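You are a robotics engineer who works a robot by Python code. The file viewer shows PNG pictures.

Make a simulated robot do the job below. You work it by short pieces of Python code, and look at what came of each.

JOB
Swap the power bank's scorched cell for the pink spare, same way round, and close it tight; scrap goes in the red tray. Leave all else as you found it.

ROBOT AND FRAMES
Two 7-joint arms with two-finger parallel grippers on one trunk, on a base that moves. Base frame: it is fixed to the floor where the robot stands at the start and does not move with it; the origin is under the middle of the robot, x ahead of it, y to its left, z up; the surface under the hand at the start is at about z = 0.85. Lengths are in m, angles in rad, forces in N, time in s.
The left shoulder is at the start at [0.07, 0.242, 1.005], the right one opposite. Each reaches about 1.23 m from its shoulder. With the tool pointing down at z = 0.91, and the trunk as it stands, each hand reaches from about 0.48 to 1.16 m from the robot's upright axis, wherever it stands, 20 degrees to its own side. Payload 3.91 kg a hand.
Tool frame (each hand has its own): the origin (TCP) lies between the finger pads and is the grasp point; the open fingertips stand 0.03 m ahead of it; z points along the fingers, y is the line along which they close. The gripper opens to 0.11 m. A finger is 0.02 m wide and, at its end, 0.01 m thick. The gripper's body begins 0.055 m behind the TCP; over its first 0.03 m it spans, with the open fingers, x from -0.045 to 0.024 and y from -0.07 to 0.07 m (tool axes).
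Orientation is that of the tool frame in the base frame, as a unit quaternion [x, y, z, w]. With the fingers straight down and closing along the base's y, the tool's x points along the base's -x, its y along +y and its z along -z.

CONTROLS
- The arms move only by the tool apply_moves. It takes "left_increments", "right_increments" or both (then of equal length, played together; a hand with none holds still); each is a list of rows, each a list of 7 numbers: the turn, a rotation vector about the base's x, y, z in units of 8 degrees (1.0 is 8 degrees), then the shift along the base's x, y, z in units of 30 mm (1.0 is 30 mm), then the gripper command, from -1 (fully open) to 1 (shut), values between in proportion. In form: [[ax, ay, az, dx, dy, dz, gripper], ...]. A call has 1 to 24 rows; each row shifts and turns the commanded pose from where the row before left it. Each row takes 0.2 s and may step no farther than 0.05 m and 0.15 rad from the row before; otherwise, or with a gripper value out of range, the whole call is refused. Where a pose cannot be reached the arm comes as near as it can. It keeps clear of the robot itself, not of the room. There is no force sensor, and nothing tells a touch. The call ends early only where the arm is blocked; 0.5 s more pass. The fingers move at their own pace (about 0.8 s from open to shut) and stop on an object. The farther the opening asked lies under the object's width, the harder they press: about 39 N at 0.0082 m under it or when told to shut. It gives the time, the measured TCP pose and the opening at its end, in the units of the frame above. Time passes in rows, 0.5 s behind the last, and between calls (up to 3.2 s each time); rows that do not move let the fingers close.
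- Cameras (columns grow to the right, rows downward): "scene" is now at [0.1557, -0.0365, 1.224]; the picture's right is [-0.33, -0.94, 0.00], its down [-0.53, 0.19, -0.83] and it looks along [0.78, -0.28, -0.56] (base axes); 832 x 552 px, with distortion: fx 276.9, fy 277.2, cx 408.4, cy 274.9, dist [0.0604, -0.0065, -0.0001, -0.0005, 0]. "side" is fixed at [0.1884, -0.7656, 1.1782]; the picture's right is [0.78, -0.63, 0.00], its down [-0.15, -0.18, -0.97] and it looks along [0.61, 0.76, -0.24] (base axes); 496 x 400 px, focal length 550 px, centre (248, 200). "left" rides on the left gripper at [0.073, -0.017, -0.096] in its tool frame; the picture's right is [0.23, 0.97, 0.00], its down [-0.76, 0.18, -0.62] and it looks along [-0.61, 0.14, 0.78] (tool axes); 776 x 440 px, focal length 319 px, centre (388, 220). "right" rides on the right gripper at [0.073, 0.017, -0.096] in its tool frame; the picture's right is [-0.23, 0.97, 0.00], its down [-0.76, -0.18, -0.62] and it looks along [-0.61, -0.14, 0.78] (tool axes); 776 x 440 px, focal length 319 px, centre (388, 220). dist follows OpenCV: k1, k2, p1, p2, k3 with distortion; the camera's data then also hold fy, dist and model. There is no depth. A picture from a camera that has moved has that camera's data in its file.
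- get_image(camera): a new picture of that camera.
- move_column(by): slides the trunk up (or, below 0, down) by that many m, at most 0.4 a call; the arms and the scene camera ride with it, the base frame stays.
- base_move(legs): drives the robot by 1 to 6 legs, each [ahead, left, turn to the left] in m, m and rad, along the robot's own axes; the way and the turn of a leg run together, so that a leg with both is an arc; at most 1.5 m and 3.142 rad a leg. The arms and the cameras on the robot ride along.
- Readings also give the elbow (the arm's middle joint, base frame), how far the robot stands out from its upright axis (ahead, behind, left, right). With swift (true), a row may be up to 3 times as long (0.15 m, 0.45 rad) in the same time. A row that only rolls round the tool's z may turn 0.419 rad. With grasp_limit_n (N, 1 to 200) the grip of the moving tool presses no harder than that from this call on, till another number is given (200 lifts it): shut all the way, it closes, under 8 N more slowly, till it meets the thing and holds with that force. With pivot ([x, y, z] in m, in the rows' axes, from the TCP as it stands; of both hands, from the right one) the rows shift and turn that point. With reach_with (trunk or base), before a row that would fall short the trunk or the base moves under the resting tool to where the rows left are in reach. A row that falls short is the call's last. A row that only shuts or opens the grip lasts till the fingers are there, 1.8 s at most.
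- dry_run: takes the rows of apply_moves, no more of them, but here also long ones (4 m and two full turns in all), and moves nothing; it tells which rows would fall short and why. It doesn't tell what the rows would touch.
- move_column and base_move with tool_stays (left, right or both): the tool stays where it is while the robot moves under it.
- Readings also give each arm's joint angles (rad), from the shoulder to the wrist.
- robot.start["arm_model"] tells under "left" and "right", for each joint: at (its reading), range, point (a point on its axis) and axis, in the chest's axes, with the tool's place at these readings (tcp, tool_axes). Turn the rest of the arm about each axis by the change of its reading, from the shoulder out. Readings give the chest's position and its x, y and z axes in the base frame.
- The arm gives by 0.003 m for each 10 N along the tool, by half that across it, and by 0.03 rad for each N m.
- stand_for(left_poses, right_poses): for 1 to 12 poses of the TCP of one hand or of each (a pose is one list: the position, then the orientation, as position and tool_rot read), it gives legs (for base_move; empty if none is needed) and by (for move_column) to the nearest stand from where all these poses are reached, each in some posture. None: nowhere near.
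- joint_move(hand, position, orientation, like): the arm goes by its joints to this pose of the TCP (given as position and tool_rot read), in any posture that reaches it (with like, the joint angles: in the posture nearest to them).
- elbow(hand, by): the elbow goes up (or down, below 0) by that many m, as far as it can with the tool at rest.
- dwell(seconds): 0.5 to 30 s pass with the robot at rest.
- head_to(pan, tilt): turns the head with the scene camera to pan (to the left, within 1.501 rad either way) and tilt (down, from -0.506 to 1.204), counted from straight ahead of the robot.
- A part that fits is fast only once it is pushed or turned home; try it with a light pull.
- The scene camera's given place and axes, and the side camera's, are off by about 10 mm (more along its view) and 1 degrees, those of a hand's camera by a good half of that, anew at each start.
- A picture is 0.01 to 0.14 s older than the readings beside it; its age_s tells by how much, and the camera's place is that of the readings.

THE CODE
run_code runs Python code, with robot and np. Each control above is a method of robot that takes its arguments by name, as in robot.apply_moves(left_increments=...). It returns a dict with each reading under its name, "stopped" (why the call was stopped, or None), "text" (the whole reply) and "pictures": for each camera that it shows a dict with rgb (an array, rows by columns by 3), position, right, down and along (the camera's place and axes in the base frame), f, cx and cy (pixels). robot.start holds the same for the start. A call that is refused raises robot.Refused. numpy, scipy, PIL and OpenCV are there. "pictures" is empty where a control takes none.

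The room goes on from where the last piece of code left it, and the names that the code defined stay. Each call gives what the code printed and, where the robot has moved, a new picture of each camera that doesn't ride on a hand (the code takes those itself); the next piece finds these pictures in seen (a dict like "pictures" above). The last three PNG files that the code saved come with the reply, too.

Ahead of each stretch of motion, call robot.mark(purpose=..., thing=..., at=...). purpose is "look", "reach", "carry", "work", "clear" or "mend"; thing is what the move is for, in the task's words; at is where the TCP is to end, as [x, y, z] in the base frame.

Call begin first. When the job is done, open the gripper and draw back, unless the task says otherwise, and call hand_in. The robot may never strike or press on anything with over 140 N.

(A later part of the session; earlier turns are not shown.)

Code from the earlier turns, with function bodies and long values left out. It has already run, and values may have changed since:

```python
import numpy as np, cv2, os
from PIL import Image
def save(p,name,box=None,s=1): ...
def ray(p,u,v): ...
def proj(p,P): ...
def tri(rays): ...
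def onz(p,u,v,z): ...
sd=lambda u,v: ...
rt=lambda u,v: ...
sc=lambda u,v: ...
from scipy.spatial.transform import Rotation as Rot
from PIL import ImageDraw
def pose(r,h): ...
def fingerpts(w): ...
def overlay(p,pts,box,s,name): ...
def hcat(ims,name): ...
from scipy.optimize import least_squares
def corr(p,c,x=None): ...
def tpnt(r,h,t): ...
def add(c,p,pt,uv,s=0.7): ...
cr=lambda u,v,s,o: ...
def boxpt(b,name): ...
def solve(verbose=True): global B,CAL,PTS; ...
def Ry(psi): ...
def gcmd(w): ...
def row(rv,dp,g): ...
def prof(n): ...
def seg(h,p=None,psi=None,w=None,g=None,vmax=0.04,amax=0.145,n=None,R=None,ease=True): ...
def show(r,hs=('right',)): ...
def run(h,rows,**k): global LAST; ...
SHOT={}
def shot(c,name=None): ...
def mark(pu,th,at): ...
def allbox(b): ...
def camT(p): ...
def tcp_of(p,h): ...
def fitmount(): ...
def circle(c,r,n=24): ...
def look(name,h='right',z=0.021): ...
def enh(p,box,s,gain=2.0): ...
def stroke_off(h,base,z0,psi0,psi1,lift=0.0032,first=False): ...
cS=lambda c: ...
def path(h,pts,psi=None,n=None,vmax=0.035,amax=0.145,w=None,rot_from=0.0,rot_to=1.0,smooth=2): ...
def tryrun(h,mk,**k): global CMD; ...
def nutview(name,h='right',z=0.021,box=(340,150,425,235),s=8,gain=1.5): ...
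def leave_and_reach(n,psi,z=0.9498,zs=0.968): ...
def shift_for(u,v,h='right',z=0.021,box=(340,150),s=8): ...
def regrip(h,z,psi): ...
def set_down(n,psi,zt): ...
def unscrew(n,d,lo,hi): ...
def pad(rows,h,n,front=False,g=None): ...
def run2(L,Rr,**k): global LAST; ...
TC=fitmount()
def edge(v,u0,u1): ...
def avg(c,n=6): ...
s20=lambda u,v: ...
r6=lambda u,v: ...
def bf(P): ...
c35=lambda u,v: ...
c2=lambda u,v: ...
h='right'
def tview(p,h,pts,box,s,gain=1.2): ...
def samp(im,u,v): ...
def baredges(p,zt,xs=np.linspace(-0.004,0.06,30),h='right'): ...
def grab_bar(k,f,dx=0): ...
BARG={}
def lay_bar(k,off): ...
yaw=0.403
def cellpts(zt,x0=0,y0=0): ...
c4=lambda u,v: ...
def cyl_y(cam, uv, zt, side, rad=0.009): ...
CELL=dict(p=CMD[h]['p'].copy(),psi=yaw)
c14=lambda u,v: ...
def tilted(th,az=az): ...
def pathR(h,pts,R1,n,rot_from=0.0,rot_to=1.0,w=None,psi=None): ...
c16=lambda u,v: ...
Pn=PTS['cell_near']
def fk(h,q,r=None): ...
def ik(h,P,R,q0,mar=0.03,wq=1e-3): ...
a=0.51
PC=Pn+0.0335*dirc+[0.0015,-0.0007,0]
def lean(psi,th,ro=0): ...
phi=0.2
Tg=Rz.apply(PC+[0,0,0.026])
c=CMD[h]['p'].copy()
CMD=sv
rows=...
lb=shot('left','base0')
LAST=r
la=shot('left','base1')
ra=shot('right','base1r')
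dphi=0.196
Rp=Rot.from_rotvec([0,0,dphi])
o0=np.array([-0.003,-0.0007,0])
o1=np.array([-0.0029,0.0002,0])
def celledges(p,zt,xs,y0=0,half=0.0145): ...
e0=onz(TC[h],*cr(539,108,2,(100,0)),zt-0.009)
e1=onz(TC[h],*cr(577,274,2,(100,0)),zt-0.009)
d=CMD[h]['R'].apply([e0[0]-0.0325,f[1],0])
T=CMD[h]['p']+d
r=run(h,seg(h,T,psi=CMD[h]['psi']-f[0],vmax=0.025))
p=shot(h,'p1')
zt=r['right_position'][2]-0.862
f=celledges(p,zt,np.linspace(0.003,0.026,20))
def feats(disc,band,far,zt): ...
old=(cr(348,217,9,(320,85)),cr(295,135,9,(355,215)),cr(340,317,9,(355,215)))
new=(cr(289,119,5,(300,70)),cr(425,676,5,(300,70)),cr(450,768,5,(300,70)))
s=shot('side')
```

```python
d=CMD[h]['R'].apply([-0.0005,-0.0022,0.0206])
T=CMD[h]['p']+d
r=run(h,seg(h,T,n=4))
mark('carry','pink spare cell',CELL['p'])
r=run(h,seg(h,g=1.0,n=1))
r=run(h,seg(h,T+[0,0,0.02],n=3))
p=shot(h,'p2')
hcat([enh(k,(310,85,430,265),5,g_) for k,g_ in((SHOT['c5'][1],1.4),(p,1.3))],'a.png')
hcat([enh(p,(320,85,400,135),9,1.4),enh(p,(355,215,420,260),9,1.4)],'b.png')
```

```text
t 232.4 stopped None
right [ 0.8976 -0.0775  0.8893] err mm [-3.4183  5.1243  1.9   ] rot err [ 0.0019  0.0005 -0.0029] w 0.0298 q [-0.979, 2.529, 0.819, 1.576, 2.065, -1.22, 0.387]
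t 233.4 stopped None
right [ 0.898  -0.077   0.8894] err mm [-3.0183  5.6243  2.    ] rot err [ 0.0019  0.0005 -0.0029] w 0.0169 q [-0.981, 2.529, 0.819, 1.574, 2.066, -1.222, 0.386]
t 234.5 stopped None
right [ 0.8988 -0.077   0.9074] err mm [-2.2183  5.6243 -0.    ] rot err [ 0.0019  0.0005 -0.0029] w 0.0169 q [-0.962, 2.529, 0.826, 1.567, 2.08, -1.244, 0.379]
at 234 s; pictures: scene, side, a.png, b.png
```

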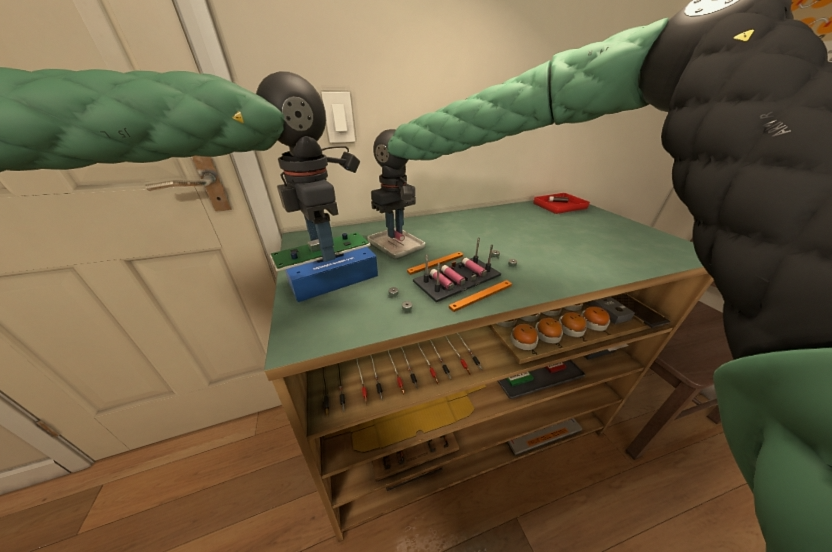

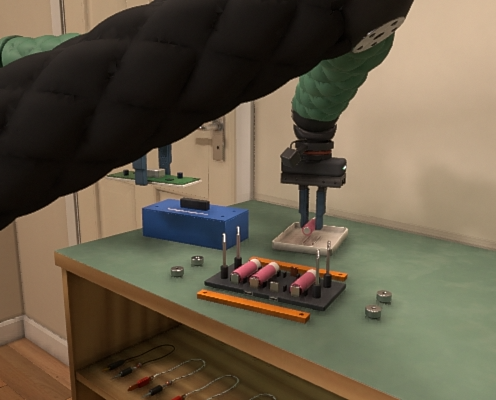

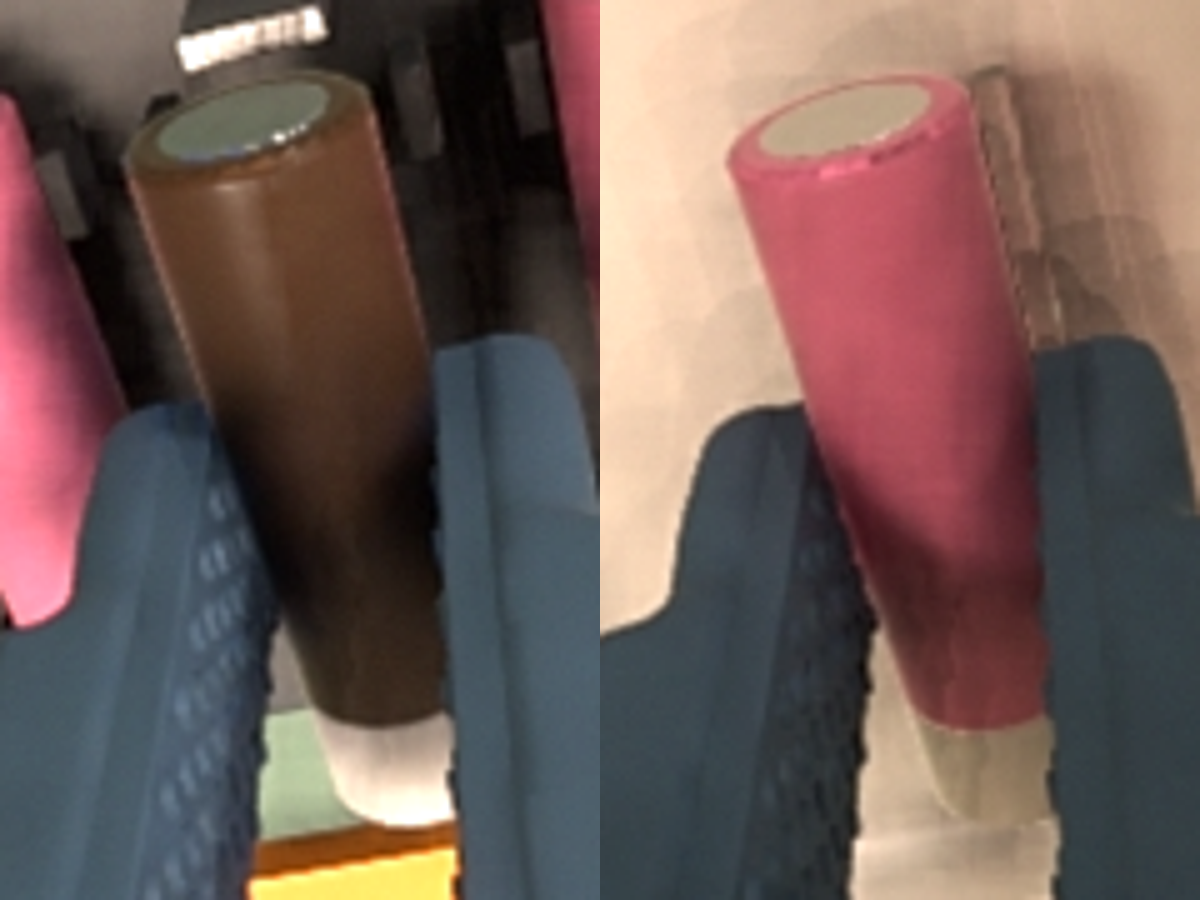

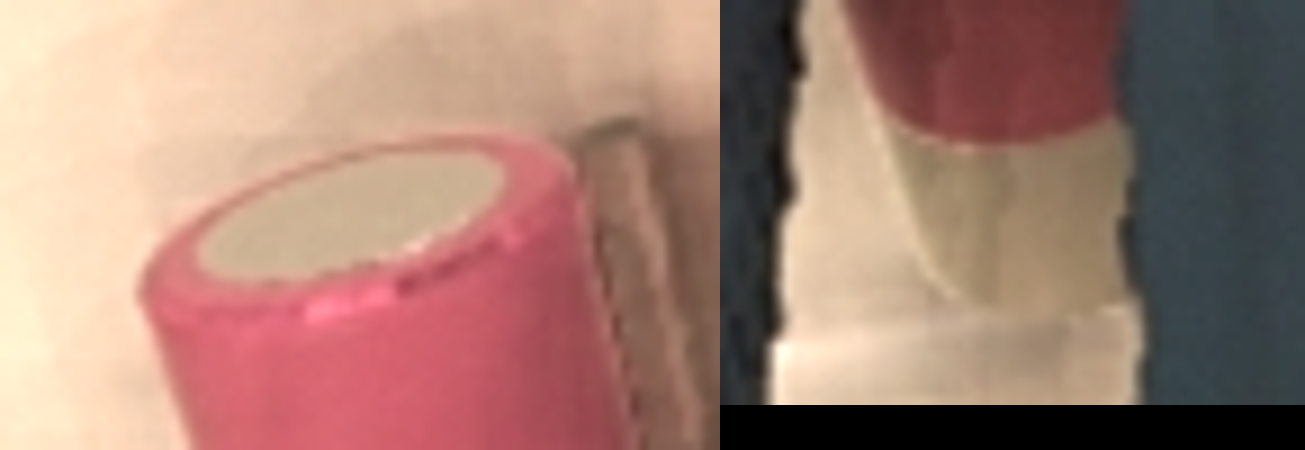

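```python
CMD[h]['p']=CMD[h]['p']+[-0.0015,0.0044,0.0002]
c=CMD[h]['p'].copy();T=CELL['p']+[0,0,0.02]
mark('carry','pink spare cell to the empty slot',CELL['p'])
r=run(h,path(h,[[c[0],c[1],0.975],[T[0],T[1],0.975],T+[0,0,0.008]],psi=yaw,vmax=0.035,rot_to=0.8)+seg(h,T,n=2))
p=shot(h,'p3');print(CELL['read_up'])
def register(pa,pb,h,pts,half=11,search=14,verbose=True):
    """pts: (u,v,zt) in picture pa. Returns the tool-frame motion (dx,dy,dz,dyaw) of the scene from pa to pb"""
    def G_(p):
        g=p['rgb'].astype(np.float32);g=np.log(g+20);return cv2.GaussianBlur(g,(0,0),0.7)
    A,Bm=G_(pa),G_(pb);P=[];U=[]
    for u,v,z in pts:
        u,v=int(u),int(v);t=A[v-half:v+half+1,u-half:u+half+1]
        v0=max(0,v-half-search);u0=max(0,u-half-search)
        m=cv2.matchTemplate(Bm[v0:v+half+search+1,u0:u+half+search+1],t,cv2.TM_CCOEFF_NORMED)
        j,i=np.unravel_index(m.argmax(),m.shape)
        if 0<i<m.shape[1]-1 and 0<j<m.shape[0]-1:
            di=0.5*(m[j,i-1]-m[j,i+1])/(m[j,i-1]-2*m[j,i]+m[j,i+1]);dj=0.5*(m[j-1,i]-m[j+1,i])/(m[j-1,i]-2*m[j,i]+m[j+1,i])
            uu,vv=u0+i+di+half,v0+j+dj+half
            if verbose:print((u,v),'d',round(uu-u,2),round(vv-v,2),'ncc',round(float(m.max()),2))
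            if m.max()>0.7:P.append(onz(TC[h],u+.5,v+.5,z));U.append((uu+.5,vv+.5))
    P=np.array(P);U=np.array(U)
    def res(x): return np.r_[np.concatenate([(proj(TC[h],Rot.from_rotvec([x[4],x[5],x[3]]).apply(q-[0,0,.03])+[0,0,.03]+x[:3])-w_)/0.3 for q,w_ in zip(P,U)]),x[2]/0.001,x[4]/0.003,x[5]/0.003]
    s=least_squares(res,np.zeros(6),loss='soft_l1',x_scale=1e-3)
    print('scene moved (tool) mm',s.x[:3]*1000,'yaw',round(s.x[3],4),'tilt',s.x[4:],'rms px',round(float(np.std(s.fun[:-3])*0.3),2),'n',len(P));return s.x
zt=0.915-0.874
REFC=[(360,92,zt),(288,112,zt),(440,74,zt),(347,55,zt+0.016),(455,192,zt-0.002),(458,212,zt),(285,208,zt+0.008),(283,228,zt-0.002),(492,177,zt+0.008)]
x=register(SHOT['c5'][1],p,h,REFC)
hcat([enh(k,(260,40,500,300),3,1.3) for k in(SHOT['c5'][1],p)],'a.png')
```

```text
t 237.4 stopped None
right [ 0.7034 -0.2149  0.9158] err mm [-1.2635  0.0155  2.8   ] rot err [ 0.      0.     -0.0004] w 0.0169 q [-0.653, 2.15, 0.667, 2.094, 1.93, -1.288, 0.632]
[0.7034, -0.2149, 0.916]
(360, 92) d -1.11 3.77 ncc 0.76
(288, 112) d 1.84 2.23 ncc 0.98
(440, 74) d 3.54 3.04 ncc 0.94
(347, 55) d 2.77 2.96 ncc 0.98
(455, 192) d 0.37 2.9 ncc 1.0
(458, 212) d -0.24 2.72 ncc 0.99
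(285, 208) d -0.13 1.54 ncc 0.99
(283, 228) d 0.13 1.45 ncc 0.98
(492, 177) d -0.61 3.39 ncc 0.98
scene moved (tool) mm [-1.2598  0.1985 -0.3435] yaw 0.012 tilt [0.0033 0.0007] rms px 0.92 n 9
at 237 s; pictures: scene, side, a.png
```

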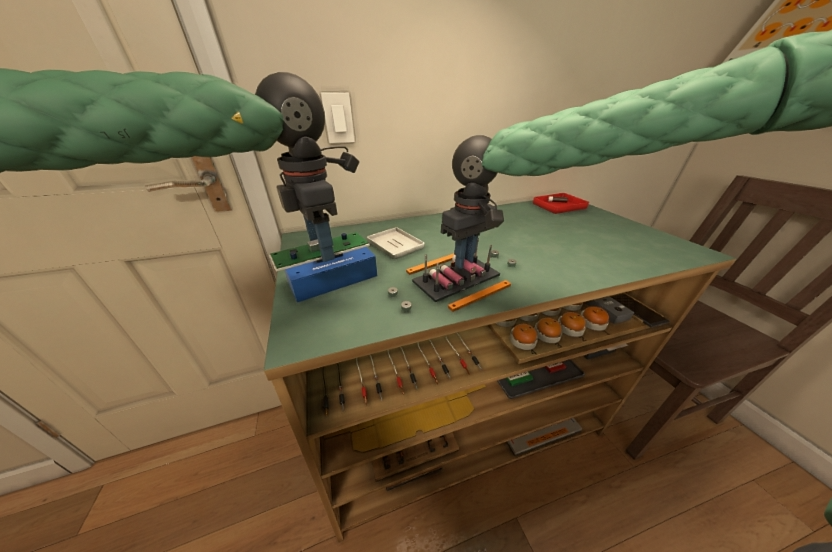

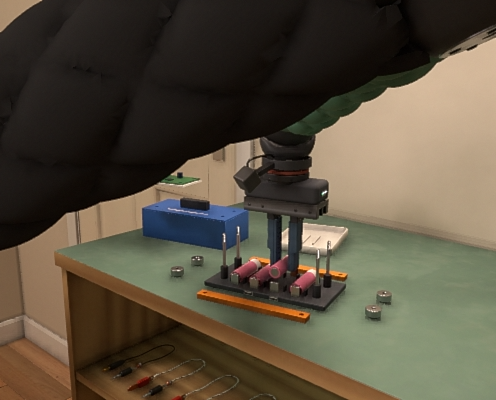

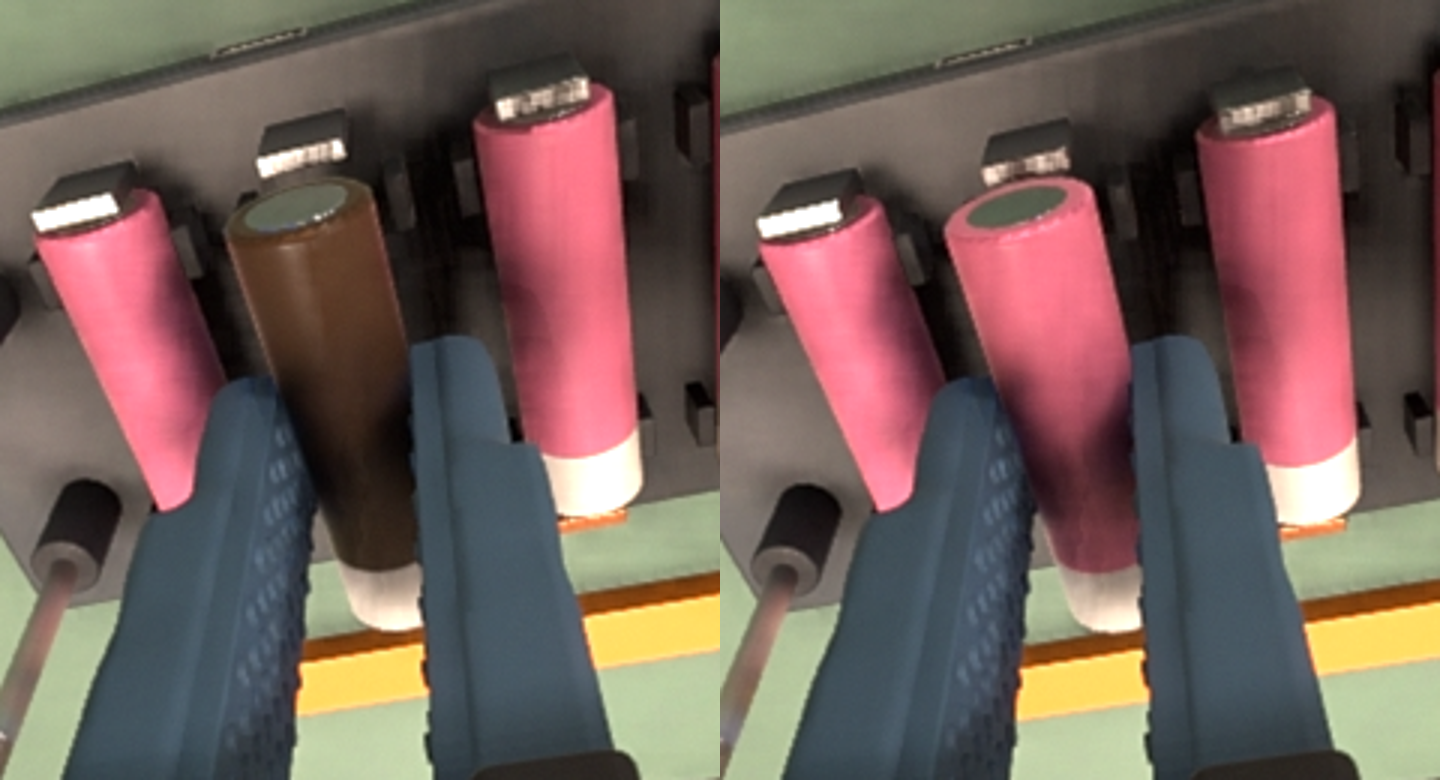

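```python
def warp_plane(p,h,z,xr,yr,res=0.0002):
    xs=np.arange(xr[1],xr[0],-res);ys=np.arange(yr[0],yr[1],res);X,Y=np.meshgrid(xs,ys,indexing='ij')
    c=TC[h];Q=np.stack([X,Y,np.full_like(X,z)],-1)-c['position']
    zz=Q@c['along'];u=c['cx']+c['f']*(Q@c['right'])/zz;v=c['cy']+c['f']*(Q@c['down'])/zz
    return cv2.remap(p['rgb'],(u-.5).astype(np.float32),(v-.5).astype(np.float32),cv2.INTER_CUBIC)
ims=[]
for k,z in(('c3',0.0215),('c4',0.0255),('c5',0.0418),('p3',0.0415)):
    a_=warp_plane(SHOT[k][1],h,z,(0.028,0.042),(-0.042,0.042),0.00006)
    im=Image.fromarray(a_);d=ImageDraw.Draw(im)
    for x_ in(0.034,0.036):yy=(0.042-x_)/0.00006;d.line([0,yy,im.width,yy],fill=(0,255,255))
    for y_ in(-.038,-.026,-.006,.006,.026,.038):xx=(y_+0.042)/0.00006;d.line([xx,0,xx,im.height],fill=(0,255,255))
    ims.append(np.array(im))
Image.fromarray(np.vstack(ims)).save('a.png')
```

```text
at 237 s; pictures: a.png
```

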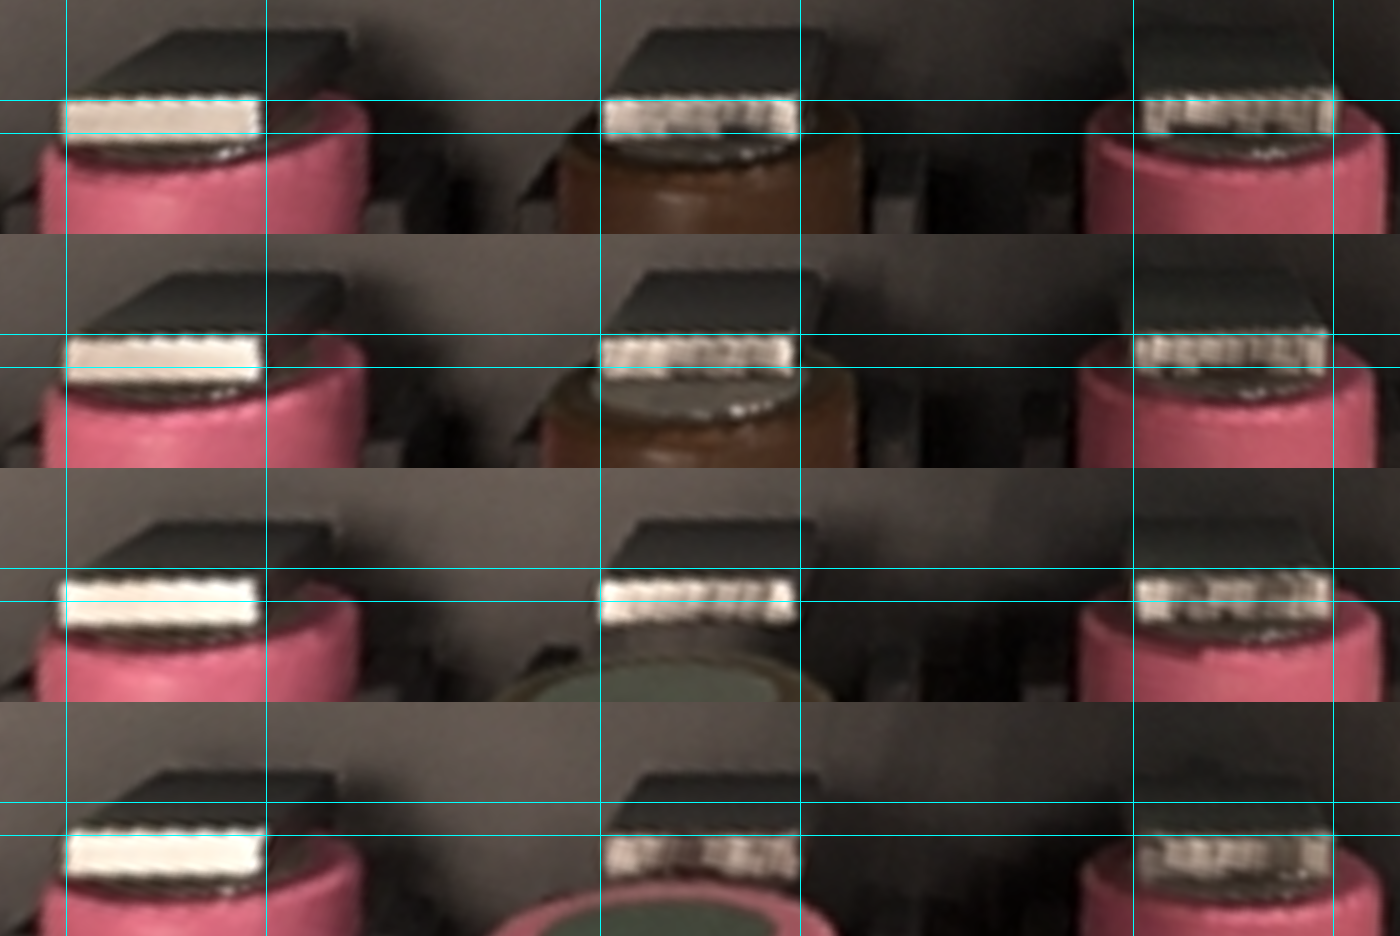

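```python
def tabview(items,xr=(0.028,0.042)):
    ims=[]
    for pp,z in items:
        a_=warp_plane(pp,h,z,xr,(-0.042,0.042),0.00006)
        im=Image.fromarray(a_);d=ImageDraw.Draw(im)
        for x_ in(0.0337,0.0361):yy=(xr[1]-x_)/0.00006;d.line([0,yy,im.width,yy],fill=(0,255,255))
        for y_ in(-.038,-.026,-.006,.006,.026,.038):xx=(y_+0.042)/0.00006;d.line([xx,0,xx,im.height],fill=(0,255,255))
        ims.append(np.array(im))
    Image.fromarray(np.vstack(ims)).save('a.png')
d=CMD[h]['R'].apply([-0.0019,0,0.0055])
r=run(h,seg(h,CMD[h]['p']+d,psi=CMD[h]['psi']-0.009,n=2))
p=shot(h,'p4');tabview([(SHOT['c3'][1],0.0215),(p,0.036)])
```

```text
t 238.1 stopped None
right [ 0.7049 -0.2141  0.9096] err mm [-1.5113  0.0703  2.1   ] rot err [ 0.0016 -0.0078  0.0028] w 0.0169 q [-0.66, 2.154, 0.663, 2.096, 1.916, -1.274, 0.646]
at 238 s; pictures: scene, side, a.png
```

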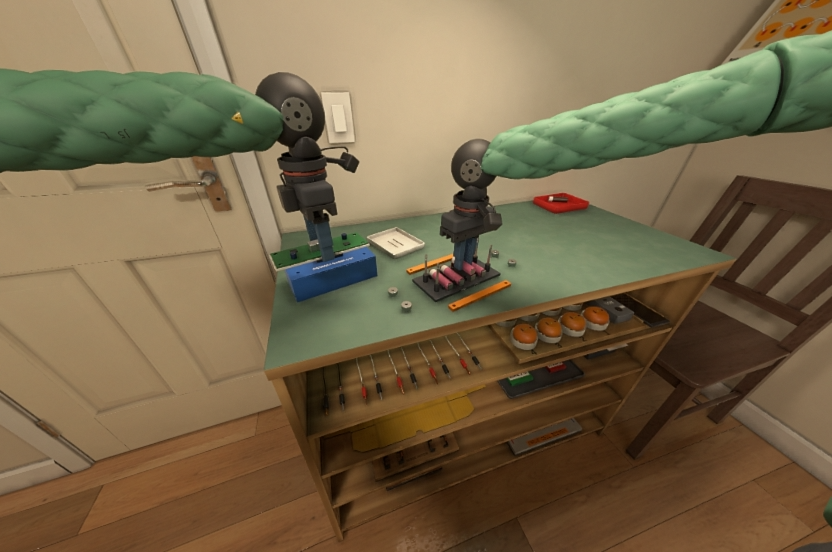

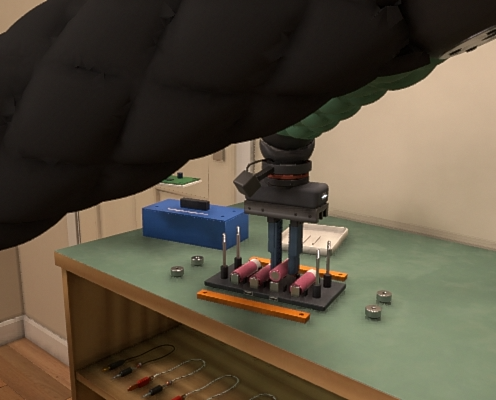

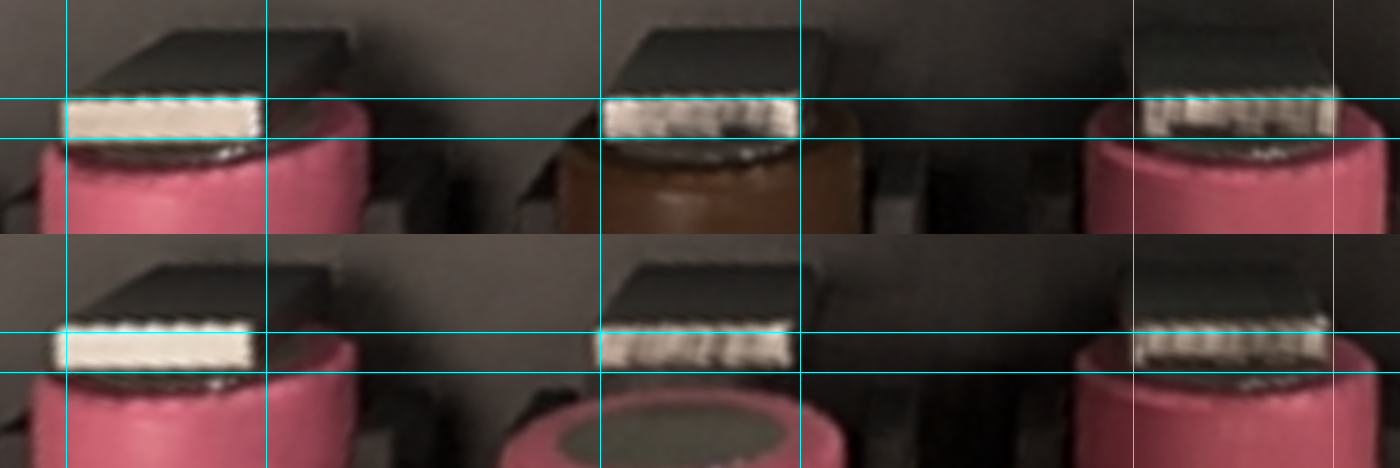

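```python
d=CMD[h]['R'].apply([0.0003,-0.0004,0]);T=CMD[h]['p']+d;T[2]=0.897
r=run(h,seg(h,T,n=4))
p=shot(h,'p5')
if r['right_position'][2]-T[2]<0.0038:
    T[2]=0.8905
    mark('work','press the pink cell home',T)
    r=run(h,seg(h,T,n=3))
p6=shot(h,'p6')
tabview([(SHOT['c3'][1],0.0215),(p,0.025),(p6,0.0215)])
hcat([enh(k,(260,40,500,300),3,1.3) for k in(SHOT['c3'][1],p6)],'b.png')
```

```text
t 239.2 stopped None
right [ 0.7048 -0.2145  0.8992] err mm [-1.4879  0.1549  2.2   ] rot err [ 0.0012 -0.0059  0.0004] w 0.0169 q [-0.681, 2.149, 0.667, 2.098, 1.899, -1.265, 0.653]
t 240.1 stopped None
right [ 0.7052 -0.2144  0.8944] err mm [-1.0879  0.2549  3.9   ] rot err [ 0.0008 -0.0039  0.0028] w 0.0169 q [-0.688, 2.15, 0.663, 2.096, 1.895, -1.258, 0.651]
at 240 s; pictures: scene, side, a.png, b.png
```

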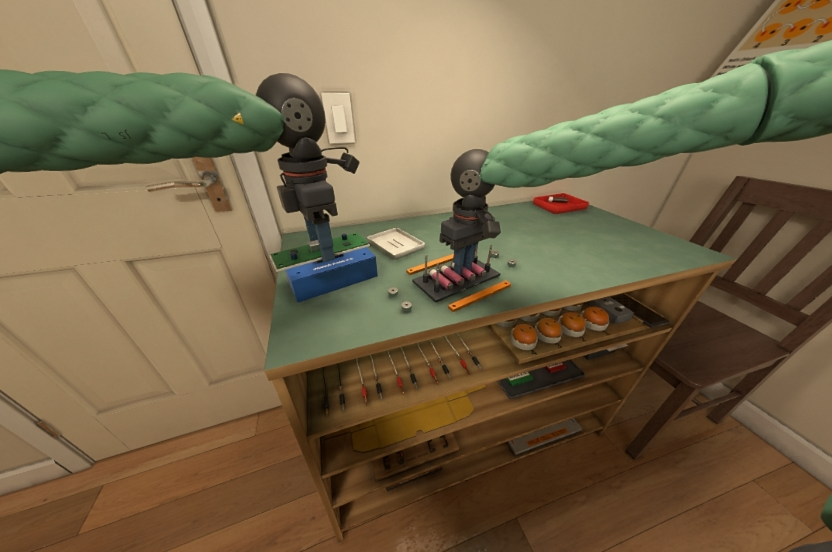

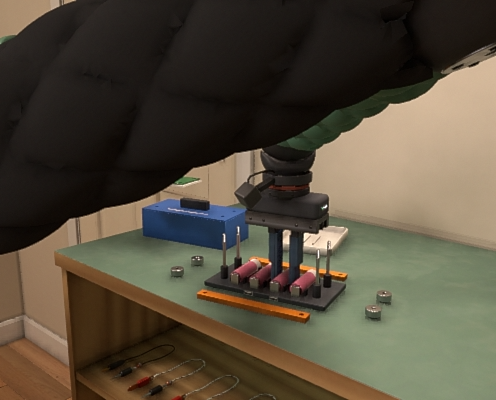

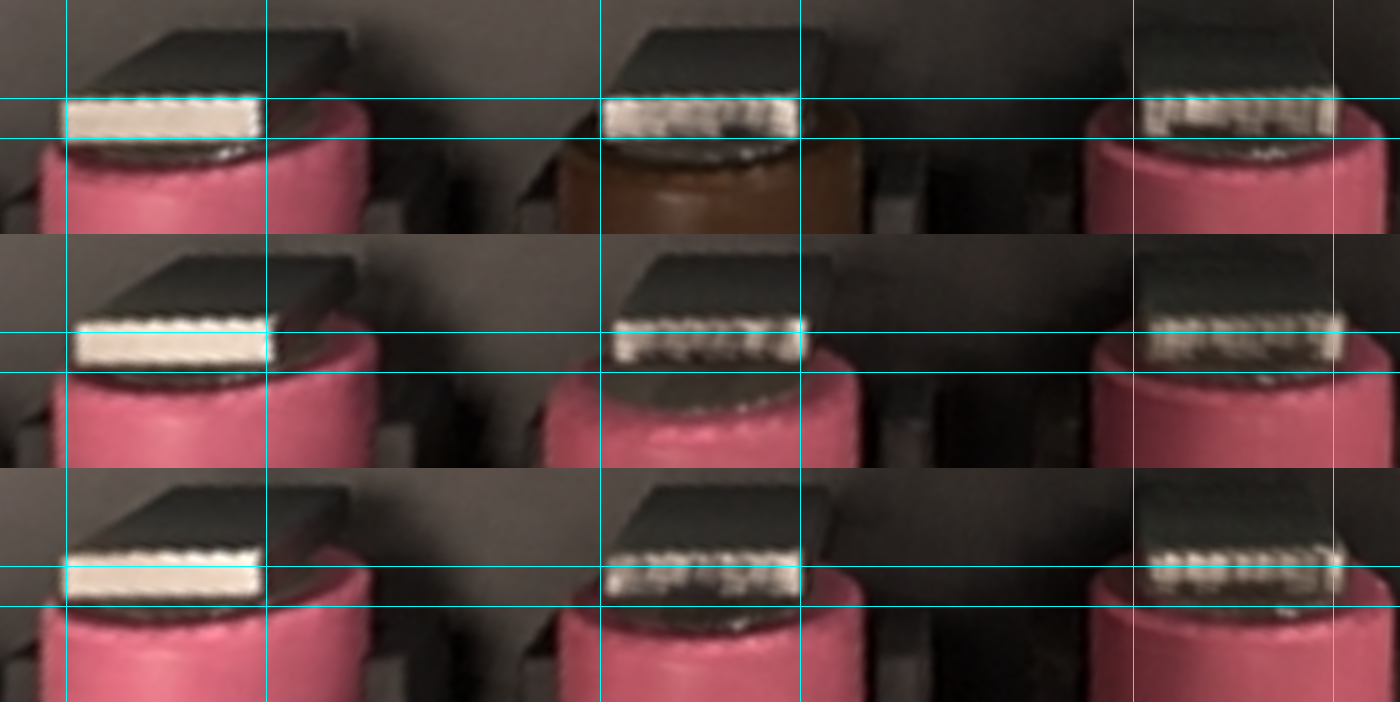

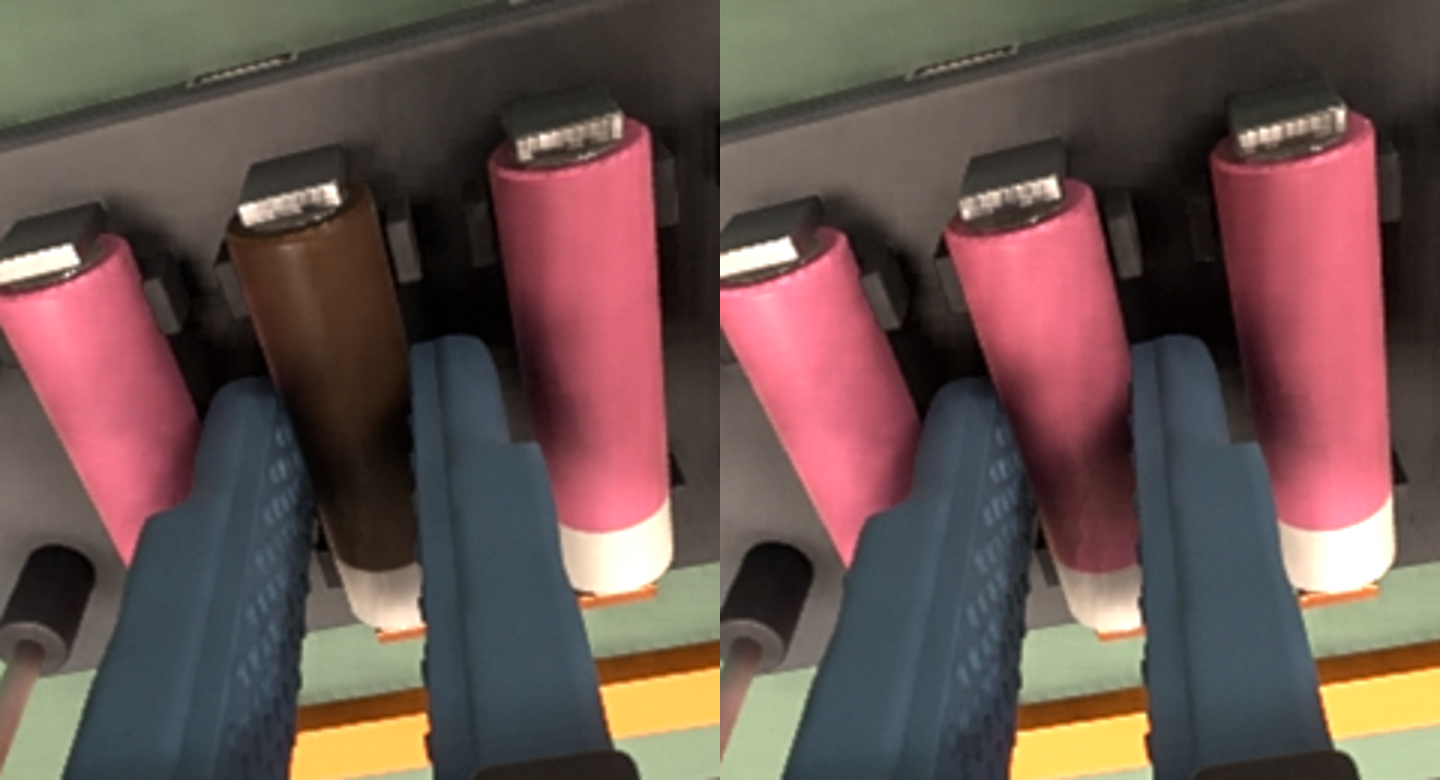

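```python
DO=CMD[h]['p']-CELL['p'];DO[2]=0;print(DO)
c=CMD[h]['p'].copy()
mark('clear','let go of the pink cell',c+[0,0,0.03])
r=run(h,seg(h,c+[0,0,0.0015],w=0.0212,n=2)+seg(h,n=1)+seg(h,c+[0,0,0.024],n=2))
p=shot(h,'p7')
Q=BARG['far']['table']+DO+[0,0,0.0007];psi=BARG['far']['psi']-0.006
mark('reach','far orange bar',Q)
r=run(h,path(h,[[c[0],c[1],0.94],[Q[0],Q[1],0.94],Q+[0,0,0.012]],psi=psi,w=0.028,vmax=0.03,rot_to=0.85)+seg(h,Q,n=2))
pb=shot(h,'far4')
enh(p,(240,40,520,290),3,1.2).save('a.png')
hcat([enh(q,(250,0,600,310),2,1.2) for q in(SHOT['far3'][1],pb)],'b.png')
zt=0.8843-0.859
print(baredges(SHOT['far3'][1],zt),baredges(pb,zt))
```

```text
[0.0016 0.0003 0.    ]
t 241.9 stopped None
right [ 0.7056 -0.2144  0.9159] err mm [-0.6879  0.2549  1.4   ] rot err [ 0.0008 -0.0039  0.0028] w 0.0207 q [-0.658, 2.149, 0.67, 2.087, 1.925, -1.288, 0.637]
t 245.6 stopped None
right [ 0.7753 -0.1671  0.8842] err mm [-2.0264  0.5016  2.5   ] rot err [-0.      0.      0.0009] w 0.0277 q [-0.871, 2.257, 0.808, 1.927, 1.908, -1.26, -0.944]
[ 0.0028 -0.0079] 9.560258088335575e-05 30
[0.0008 0.0085] 0.00011606846554451428 30
[ 0.0062 -0.0053] 5.5171400549926503e-05 30
[0.0072 0.0109] 0.0001207458945616707 30
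[0.0018 0.0003] [0.0067 0.0028]
at 246 s; pictures: scene, side, a.png, b.png
```

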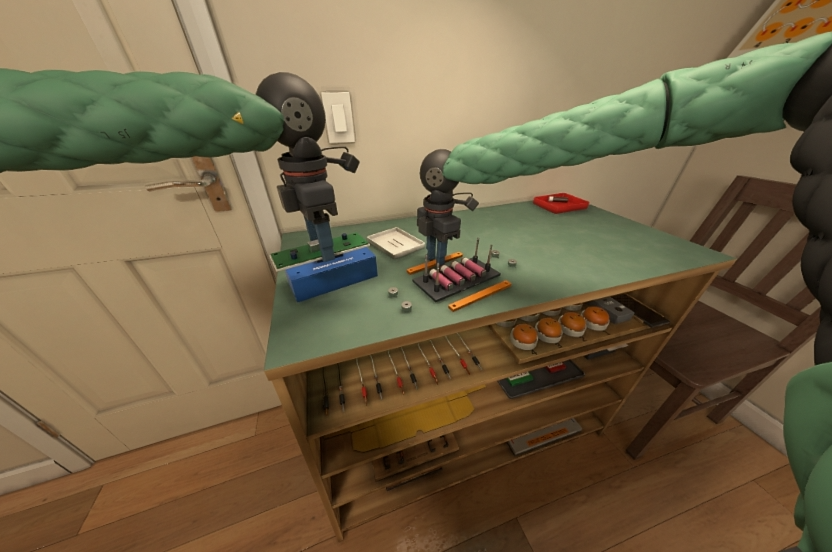

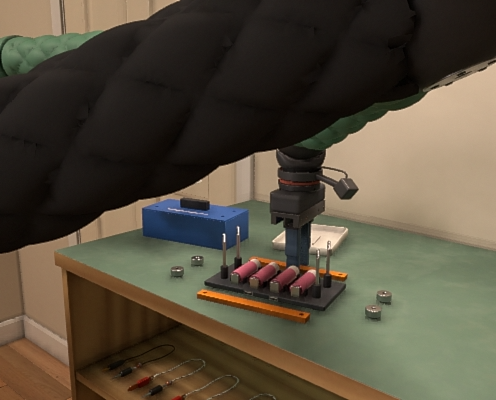

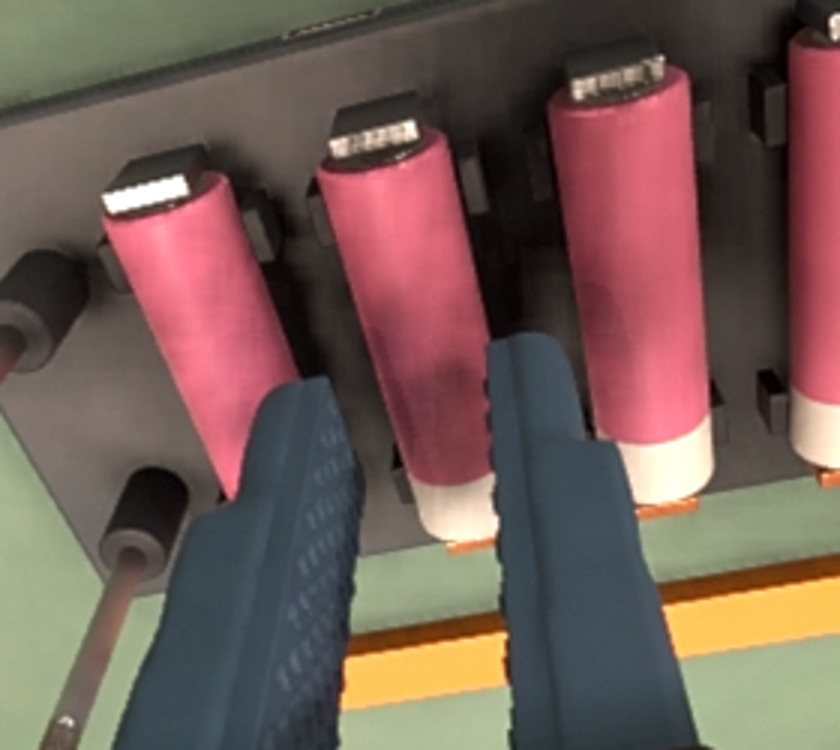

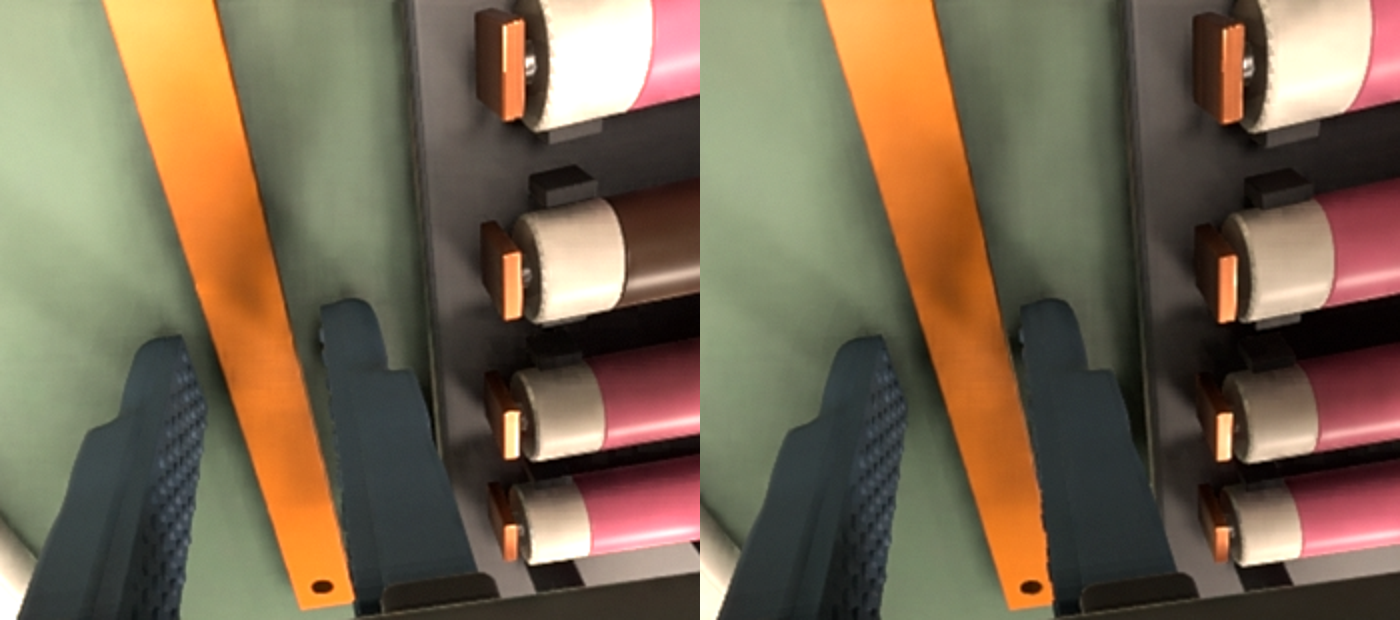

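```python
def holepos(p,zt,uv0,hw=7):
    u,v=int(uv0[0]),int(uv0[1]);g=p['rgb'][v-hw:v+hw+1,u-hw:u+hw+1,0].astype(float)
    w_=np.clip(0.5*(np.percentile(g,80)+g.min())-g,0,None);w_=np.minimum(w_,w_.max()*0.5);V,U=np.mgrid[v-hw:v+hw+1,u-hw:u+hw+1]
    return onz(TC[h],(w_*U).sum()/w_.sum()+.5,(w_*V).sum()/w_.sum()+.5,zt)
h0=holepos(SHOT['far3'][1],zt,(411,293));h1=holepos(pb,zt,(415,293));print(h0,h1)
x=register(SHOT['far3'][1],pb,h,[(503,30,0.010),(505,140,0.010),(505,215,0.010),(505,268,0.010),(530,92,0.018),(552,205,0.010),(547,262,0.01)])
dx=x[0]
assert abs(dx)<0.003
d=CMD[h]['R'].apply([dx,0.0026,0]);d[2]=0
T=CMD[h]['p']+d;psi=CMD[h]['psi']-0.005
r=run(h,seg(h,T,psi=psi,n=1))
pc_=shot(h);print(holepos(pc_,zt,(411,293)))
DO=T-BARG['far']['table'];DO[2]=0;print(DO)
Gp=BARG['far']['p']+DO
mark('carry','far orange bar, back on its studs',Gp)
r=run(h,seg(h,g=1.0,n=1),grasp_limit_n=25)
r=run(h,seg(h,T+[0,0,0.012],n=2)+path(h,[[T[0],T[1],Gp[2]+0.072],Gp+[0,0,0.072],Gp+[0,0,0.060]],vmax=0.028)+seg(h,Gp+[0,0,0.055],n=2))
p=shot(h,'far5');s=shot('side','far5s')
hcat([enh(q,(250,0,600,310),2,1.2) for q in(SHOT['far1'][1],p)],'a.png')
hcat([enh(q,(210,205,350,290),5,1.3) for q in(SHOT['far1s'][1],s)],'b.png')
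```

```text
[-0.0734 -0.      0.0253] [-0.0743  0.0024  0.0253]
(503, 30) d 9.73 0.41 ncc 0.98
(505, 140) d 7.45 1.37 ncc 0.94
(505, 215) d 6.14 1.11 ncc 0.98
(505, 268) d 5.67 0.81 ncc 0.97
(530, 92) d 7.64 0.88 ncc 0.88
(552, 205) d 6.65 1.33 ncc 0.99
(547, 262) d 5.64 1.3 ncc 1.0
scene moved (tool) mm [-0.4969  2.2346 -0.6828] yaw 0.0011 tilt [-0.0002  0.0006] rms px 0.2 n 7
t 246.1 stopped None
right [ 0.7741 -0.1676  0.8836] err mm [-0.6369  0.5508  1.9   ] rot err [ 0.0017 -0.0011 -0.0013] w 0.0277 q [-0.869, 2.255, 0.806, 1.932, 1.908, -1.258, -0.934]
[-0.0744  0.0009  0.0253]
[-0.001  -0.0003  0.    ]
t 247.2 stopped None
right [ 0.7742 -0.168   0.8841] err mm [-0.5369  0.1508  2.4   ] rot err [ 0.0039  0.0022 -0.0013] w 0.0149 q [-0.869, 2.253, 0.808, 1.93, 1.911, -1.26, -0.937]
t 249.8 stopped None
right [ 0.718  -0.1928  0.9653] err mm [ 0.2215 -0.1598  1.5   ] rot err [ 0.0039  0.0022 -0.0013] w 0.0148 q [-0.709, 2.162, 0.822, 2.033, 1.97, -1.391, -0.916]
at 250 s; pictures: scene, side, a.png, b.png
```

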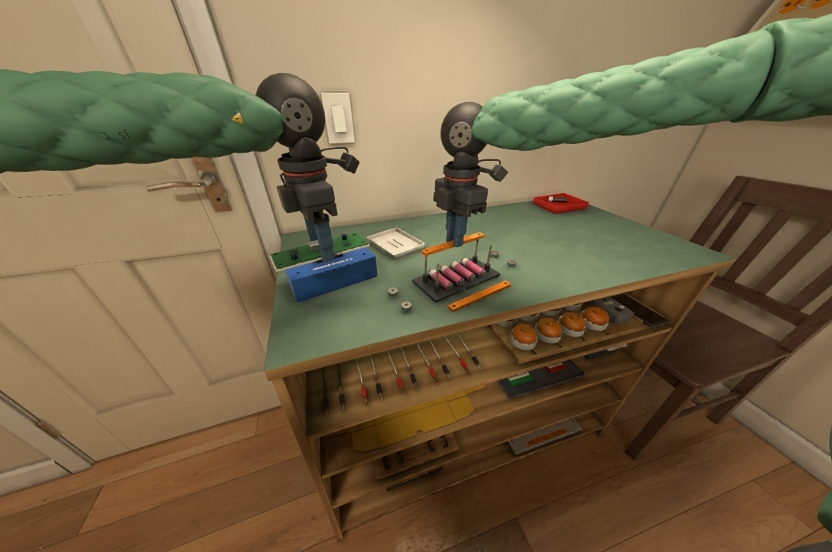

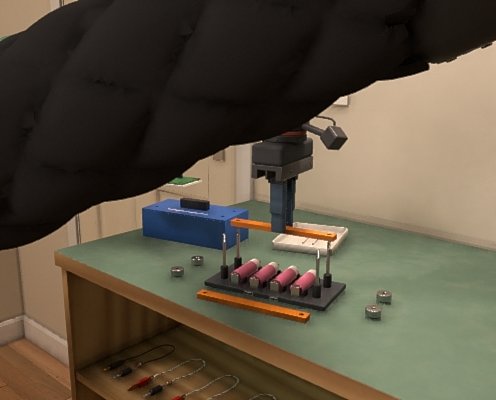

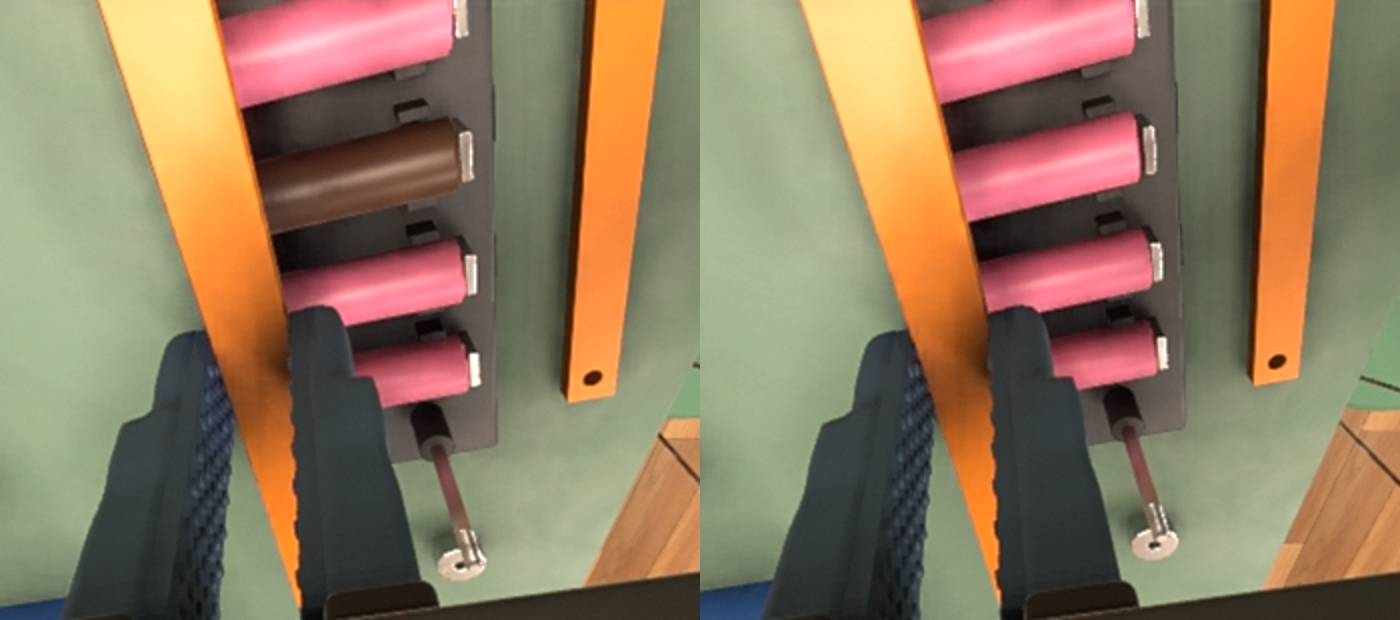

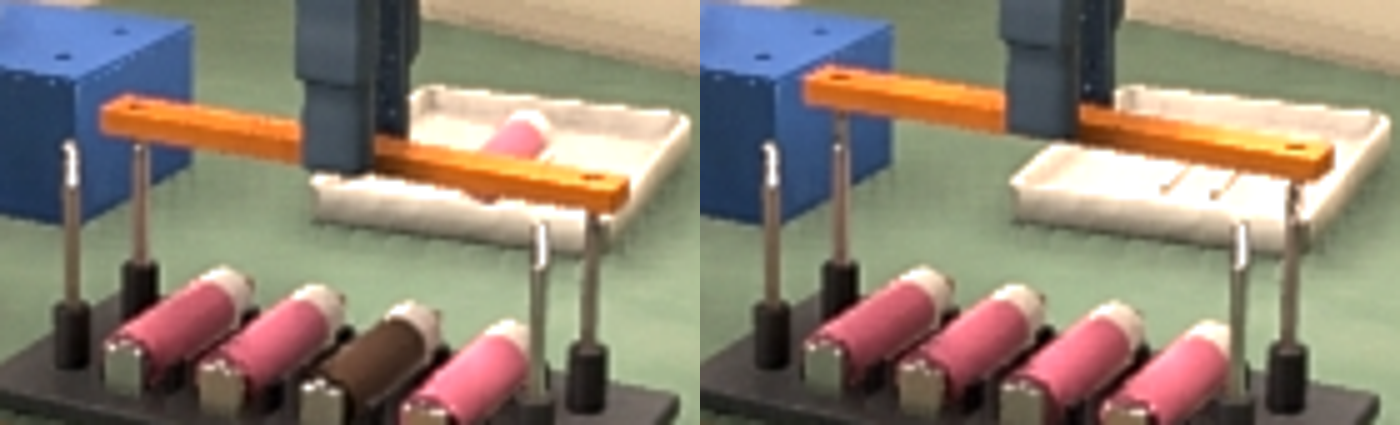

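```python
def register2(pa,pb,h,pts,dz,half=0.006,search=0.004,res=0.00025,verbose=False,sz=0.001):
    """pts (u,v,zt) in pa; scene expected dz deeper in pb. Returns motion of the scene in the tool frame."""
    P=[];U=[]
    for u,v,z in pts:
        q=onz(TC[h],u,v,z)
        f_=lambda a_:cv2.GaussianBlur(np.log(a_.astype(np.float32)+20),(0,0),1.0)
        t=f_(warp_plane(pa,h,z,(q[0]-half,q[0]+half),(q[1]-half,q[1]+half),res))
        im=f_(warp_plane(pb,h,z+dz,(q[0]-half-search,q[0]+half+search),(q[1]-half-search,q[1]+half+search),res))
        m=cv2.matchTemplate(im,t,cv2.TM_CCOEFF_NORMED);j,i=np.unravel_index(m.argmax(),m.shape)
        if 0<i<m.shape[1]-1 and 0<j<m.shape[0]-1:
            di=0.5*(m[j,i-1]-m[j,i+1])/(m[j,i-1]-2*m[j,i]+m[j,i+1]);dj=0.5*(m[j-1,i]-m[j+1,i])/(m[j-1,i]-2*m[j,i]+m[j+1,i])
            dx,dy=search-(j+dj)*res,(i+di)*res-search
            if verbose:print(np.round(q[:2],3),'d mm',round(dx*1000,2),round(dy*1000,2),'ncc',round(float(m.max()),2))
            if m.max()>0.75:P.append(q);U.append(proj(TC[h],q+[dx,dy,dz]))
    P=np.array(P);U=np.array(U)
    def res_(x): return np.r_[np.concatenate([(proj(TC[h],Rot.from_rotvec([x[4],x[5],x[3]]).apply(q+[0,0,dz-.03])+[0,0,.03]+x[:3])-w_)/0.3 for q,w_ in zip(P,U)]),x[2]/sz,x[4]/0.003,x[5]/0.003]
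    s=least_squares(res_,np.zeros(6),loss='soft_l1',x_scale=1e-3)
    print('scene moved (tool) mm',np.round(s.x[:3]*1000,2),'yaw',round(s.x[3],4),'tilt',s.x[4:],'rms px',round(float(np.std(s.fun[:-3])*0.3),2),'n',len(P));return s.x
F3=[(503,30,0.010),(505,140,0.010),(505,215,0.010),(505,268,0.010),(530,92,0.018),(552,205,0.010),(547,262,0.01),(411,293,0.0253)]
xi=register2(SHOT['far3'][1],pc_,h,F3,0,verbose=True)
z1=0.9534
F1=[(483,78,z1-.874),(485,137,z1-.874),(487,185,z1-.874),(456,56,z1-.866),(461,116,z1-.866),(465,164,z1-.866),(468,222,z1-.877),(546,189,z1-.859),(497,221,z1-.859)]
x=register2(SHOT['far1'][1],p,h,F1,0.012,verbose=True)
x0_=register2(SHOT['far1'][1],SHOT['far0'][1],h,F1[:7],-0.043,verbose=False)
```

```text
[0.05  0.046] d mm -0.07 0.23 ncc 0.99
[0.018 0.047] d mm -0.34 0.3 ncc 0.9
[-0.015  0.047] d mm -0.62 0.75 ncc 0.99
[-0.046  0.047] d mm -0.72 1.07 ncc 0.97
[0.029 0.057] d mm 0.19 0.23 ncc 0.89
[-0.014  0.065] d mm -0.87 0.93 ncc 1.0
[-0.046  0.065] d mm -1.28 1.2 ncc 1.0
[-0.073  0.   ] d mm -1.01 0.93 ncc 1.0
scene moved (tool) mm [-0.24  0.37 -0.78] yaw -0.0087 tilt [-0.0027  0.0005] rms px 0.4 n 8
[0.017 0.056] d mm -1.11 -1.37 ncc 0.49
[-0.015  0.056] d mm -1.01 -1.25 ncc 0.97
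[-0.048  0.056] d mm -1.2 -0.98 ncc 0.98
[-0.003  0.045] d mm -1.14 -1.27 ncc 0.97
[-0.035  0.045] d mm -1.13 -1.13 ncc 0.96
[-0.072  0.042] d mm -1.08 -0.84 ncc 0.99
[-0.07   0.098] d mm -0.7 -0.82 ncc 1.0
[-0.092  0.065] d mm -0.79 -1.12 ncc 0.91
scene moved (tool) mm [-1.44 -1.29 -0.02] yaw -0.006 tilt [0.0003 0.0007] rms px 0.15 n 7
scene moved (tool) mm [-0.79  0.24 -0.39] yaw -0.0003 tilt [-0.0005 -0.0001] rms px 0.19 n 6
at 250 s; pictures: none, as the robot has not moved
```

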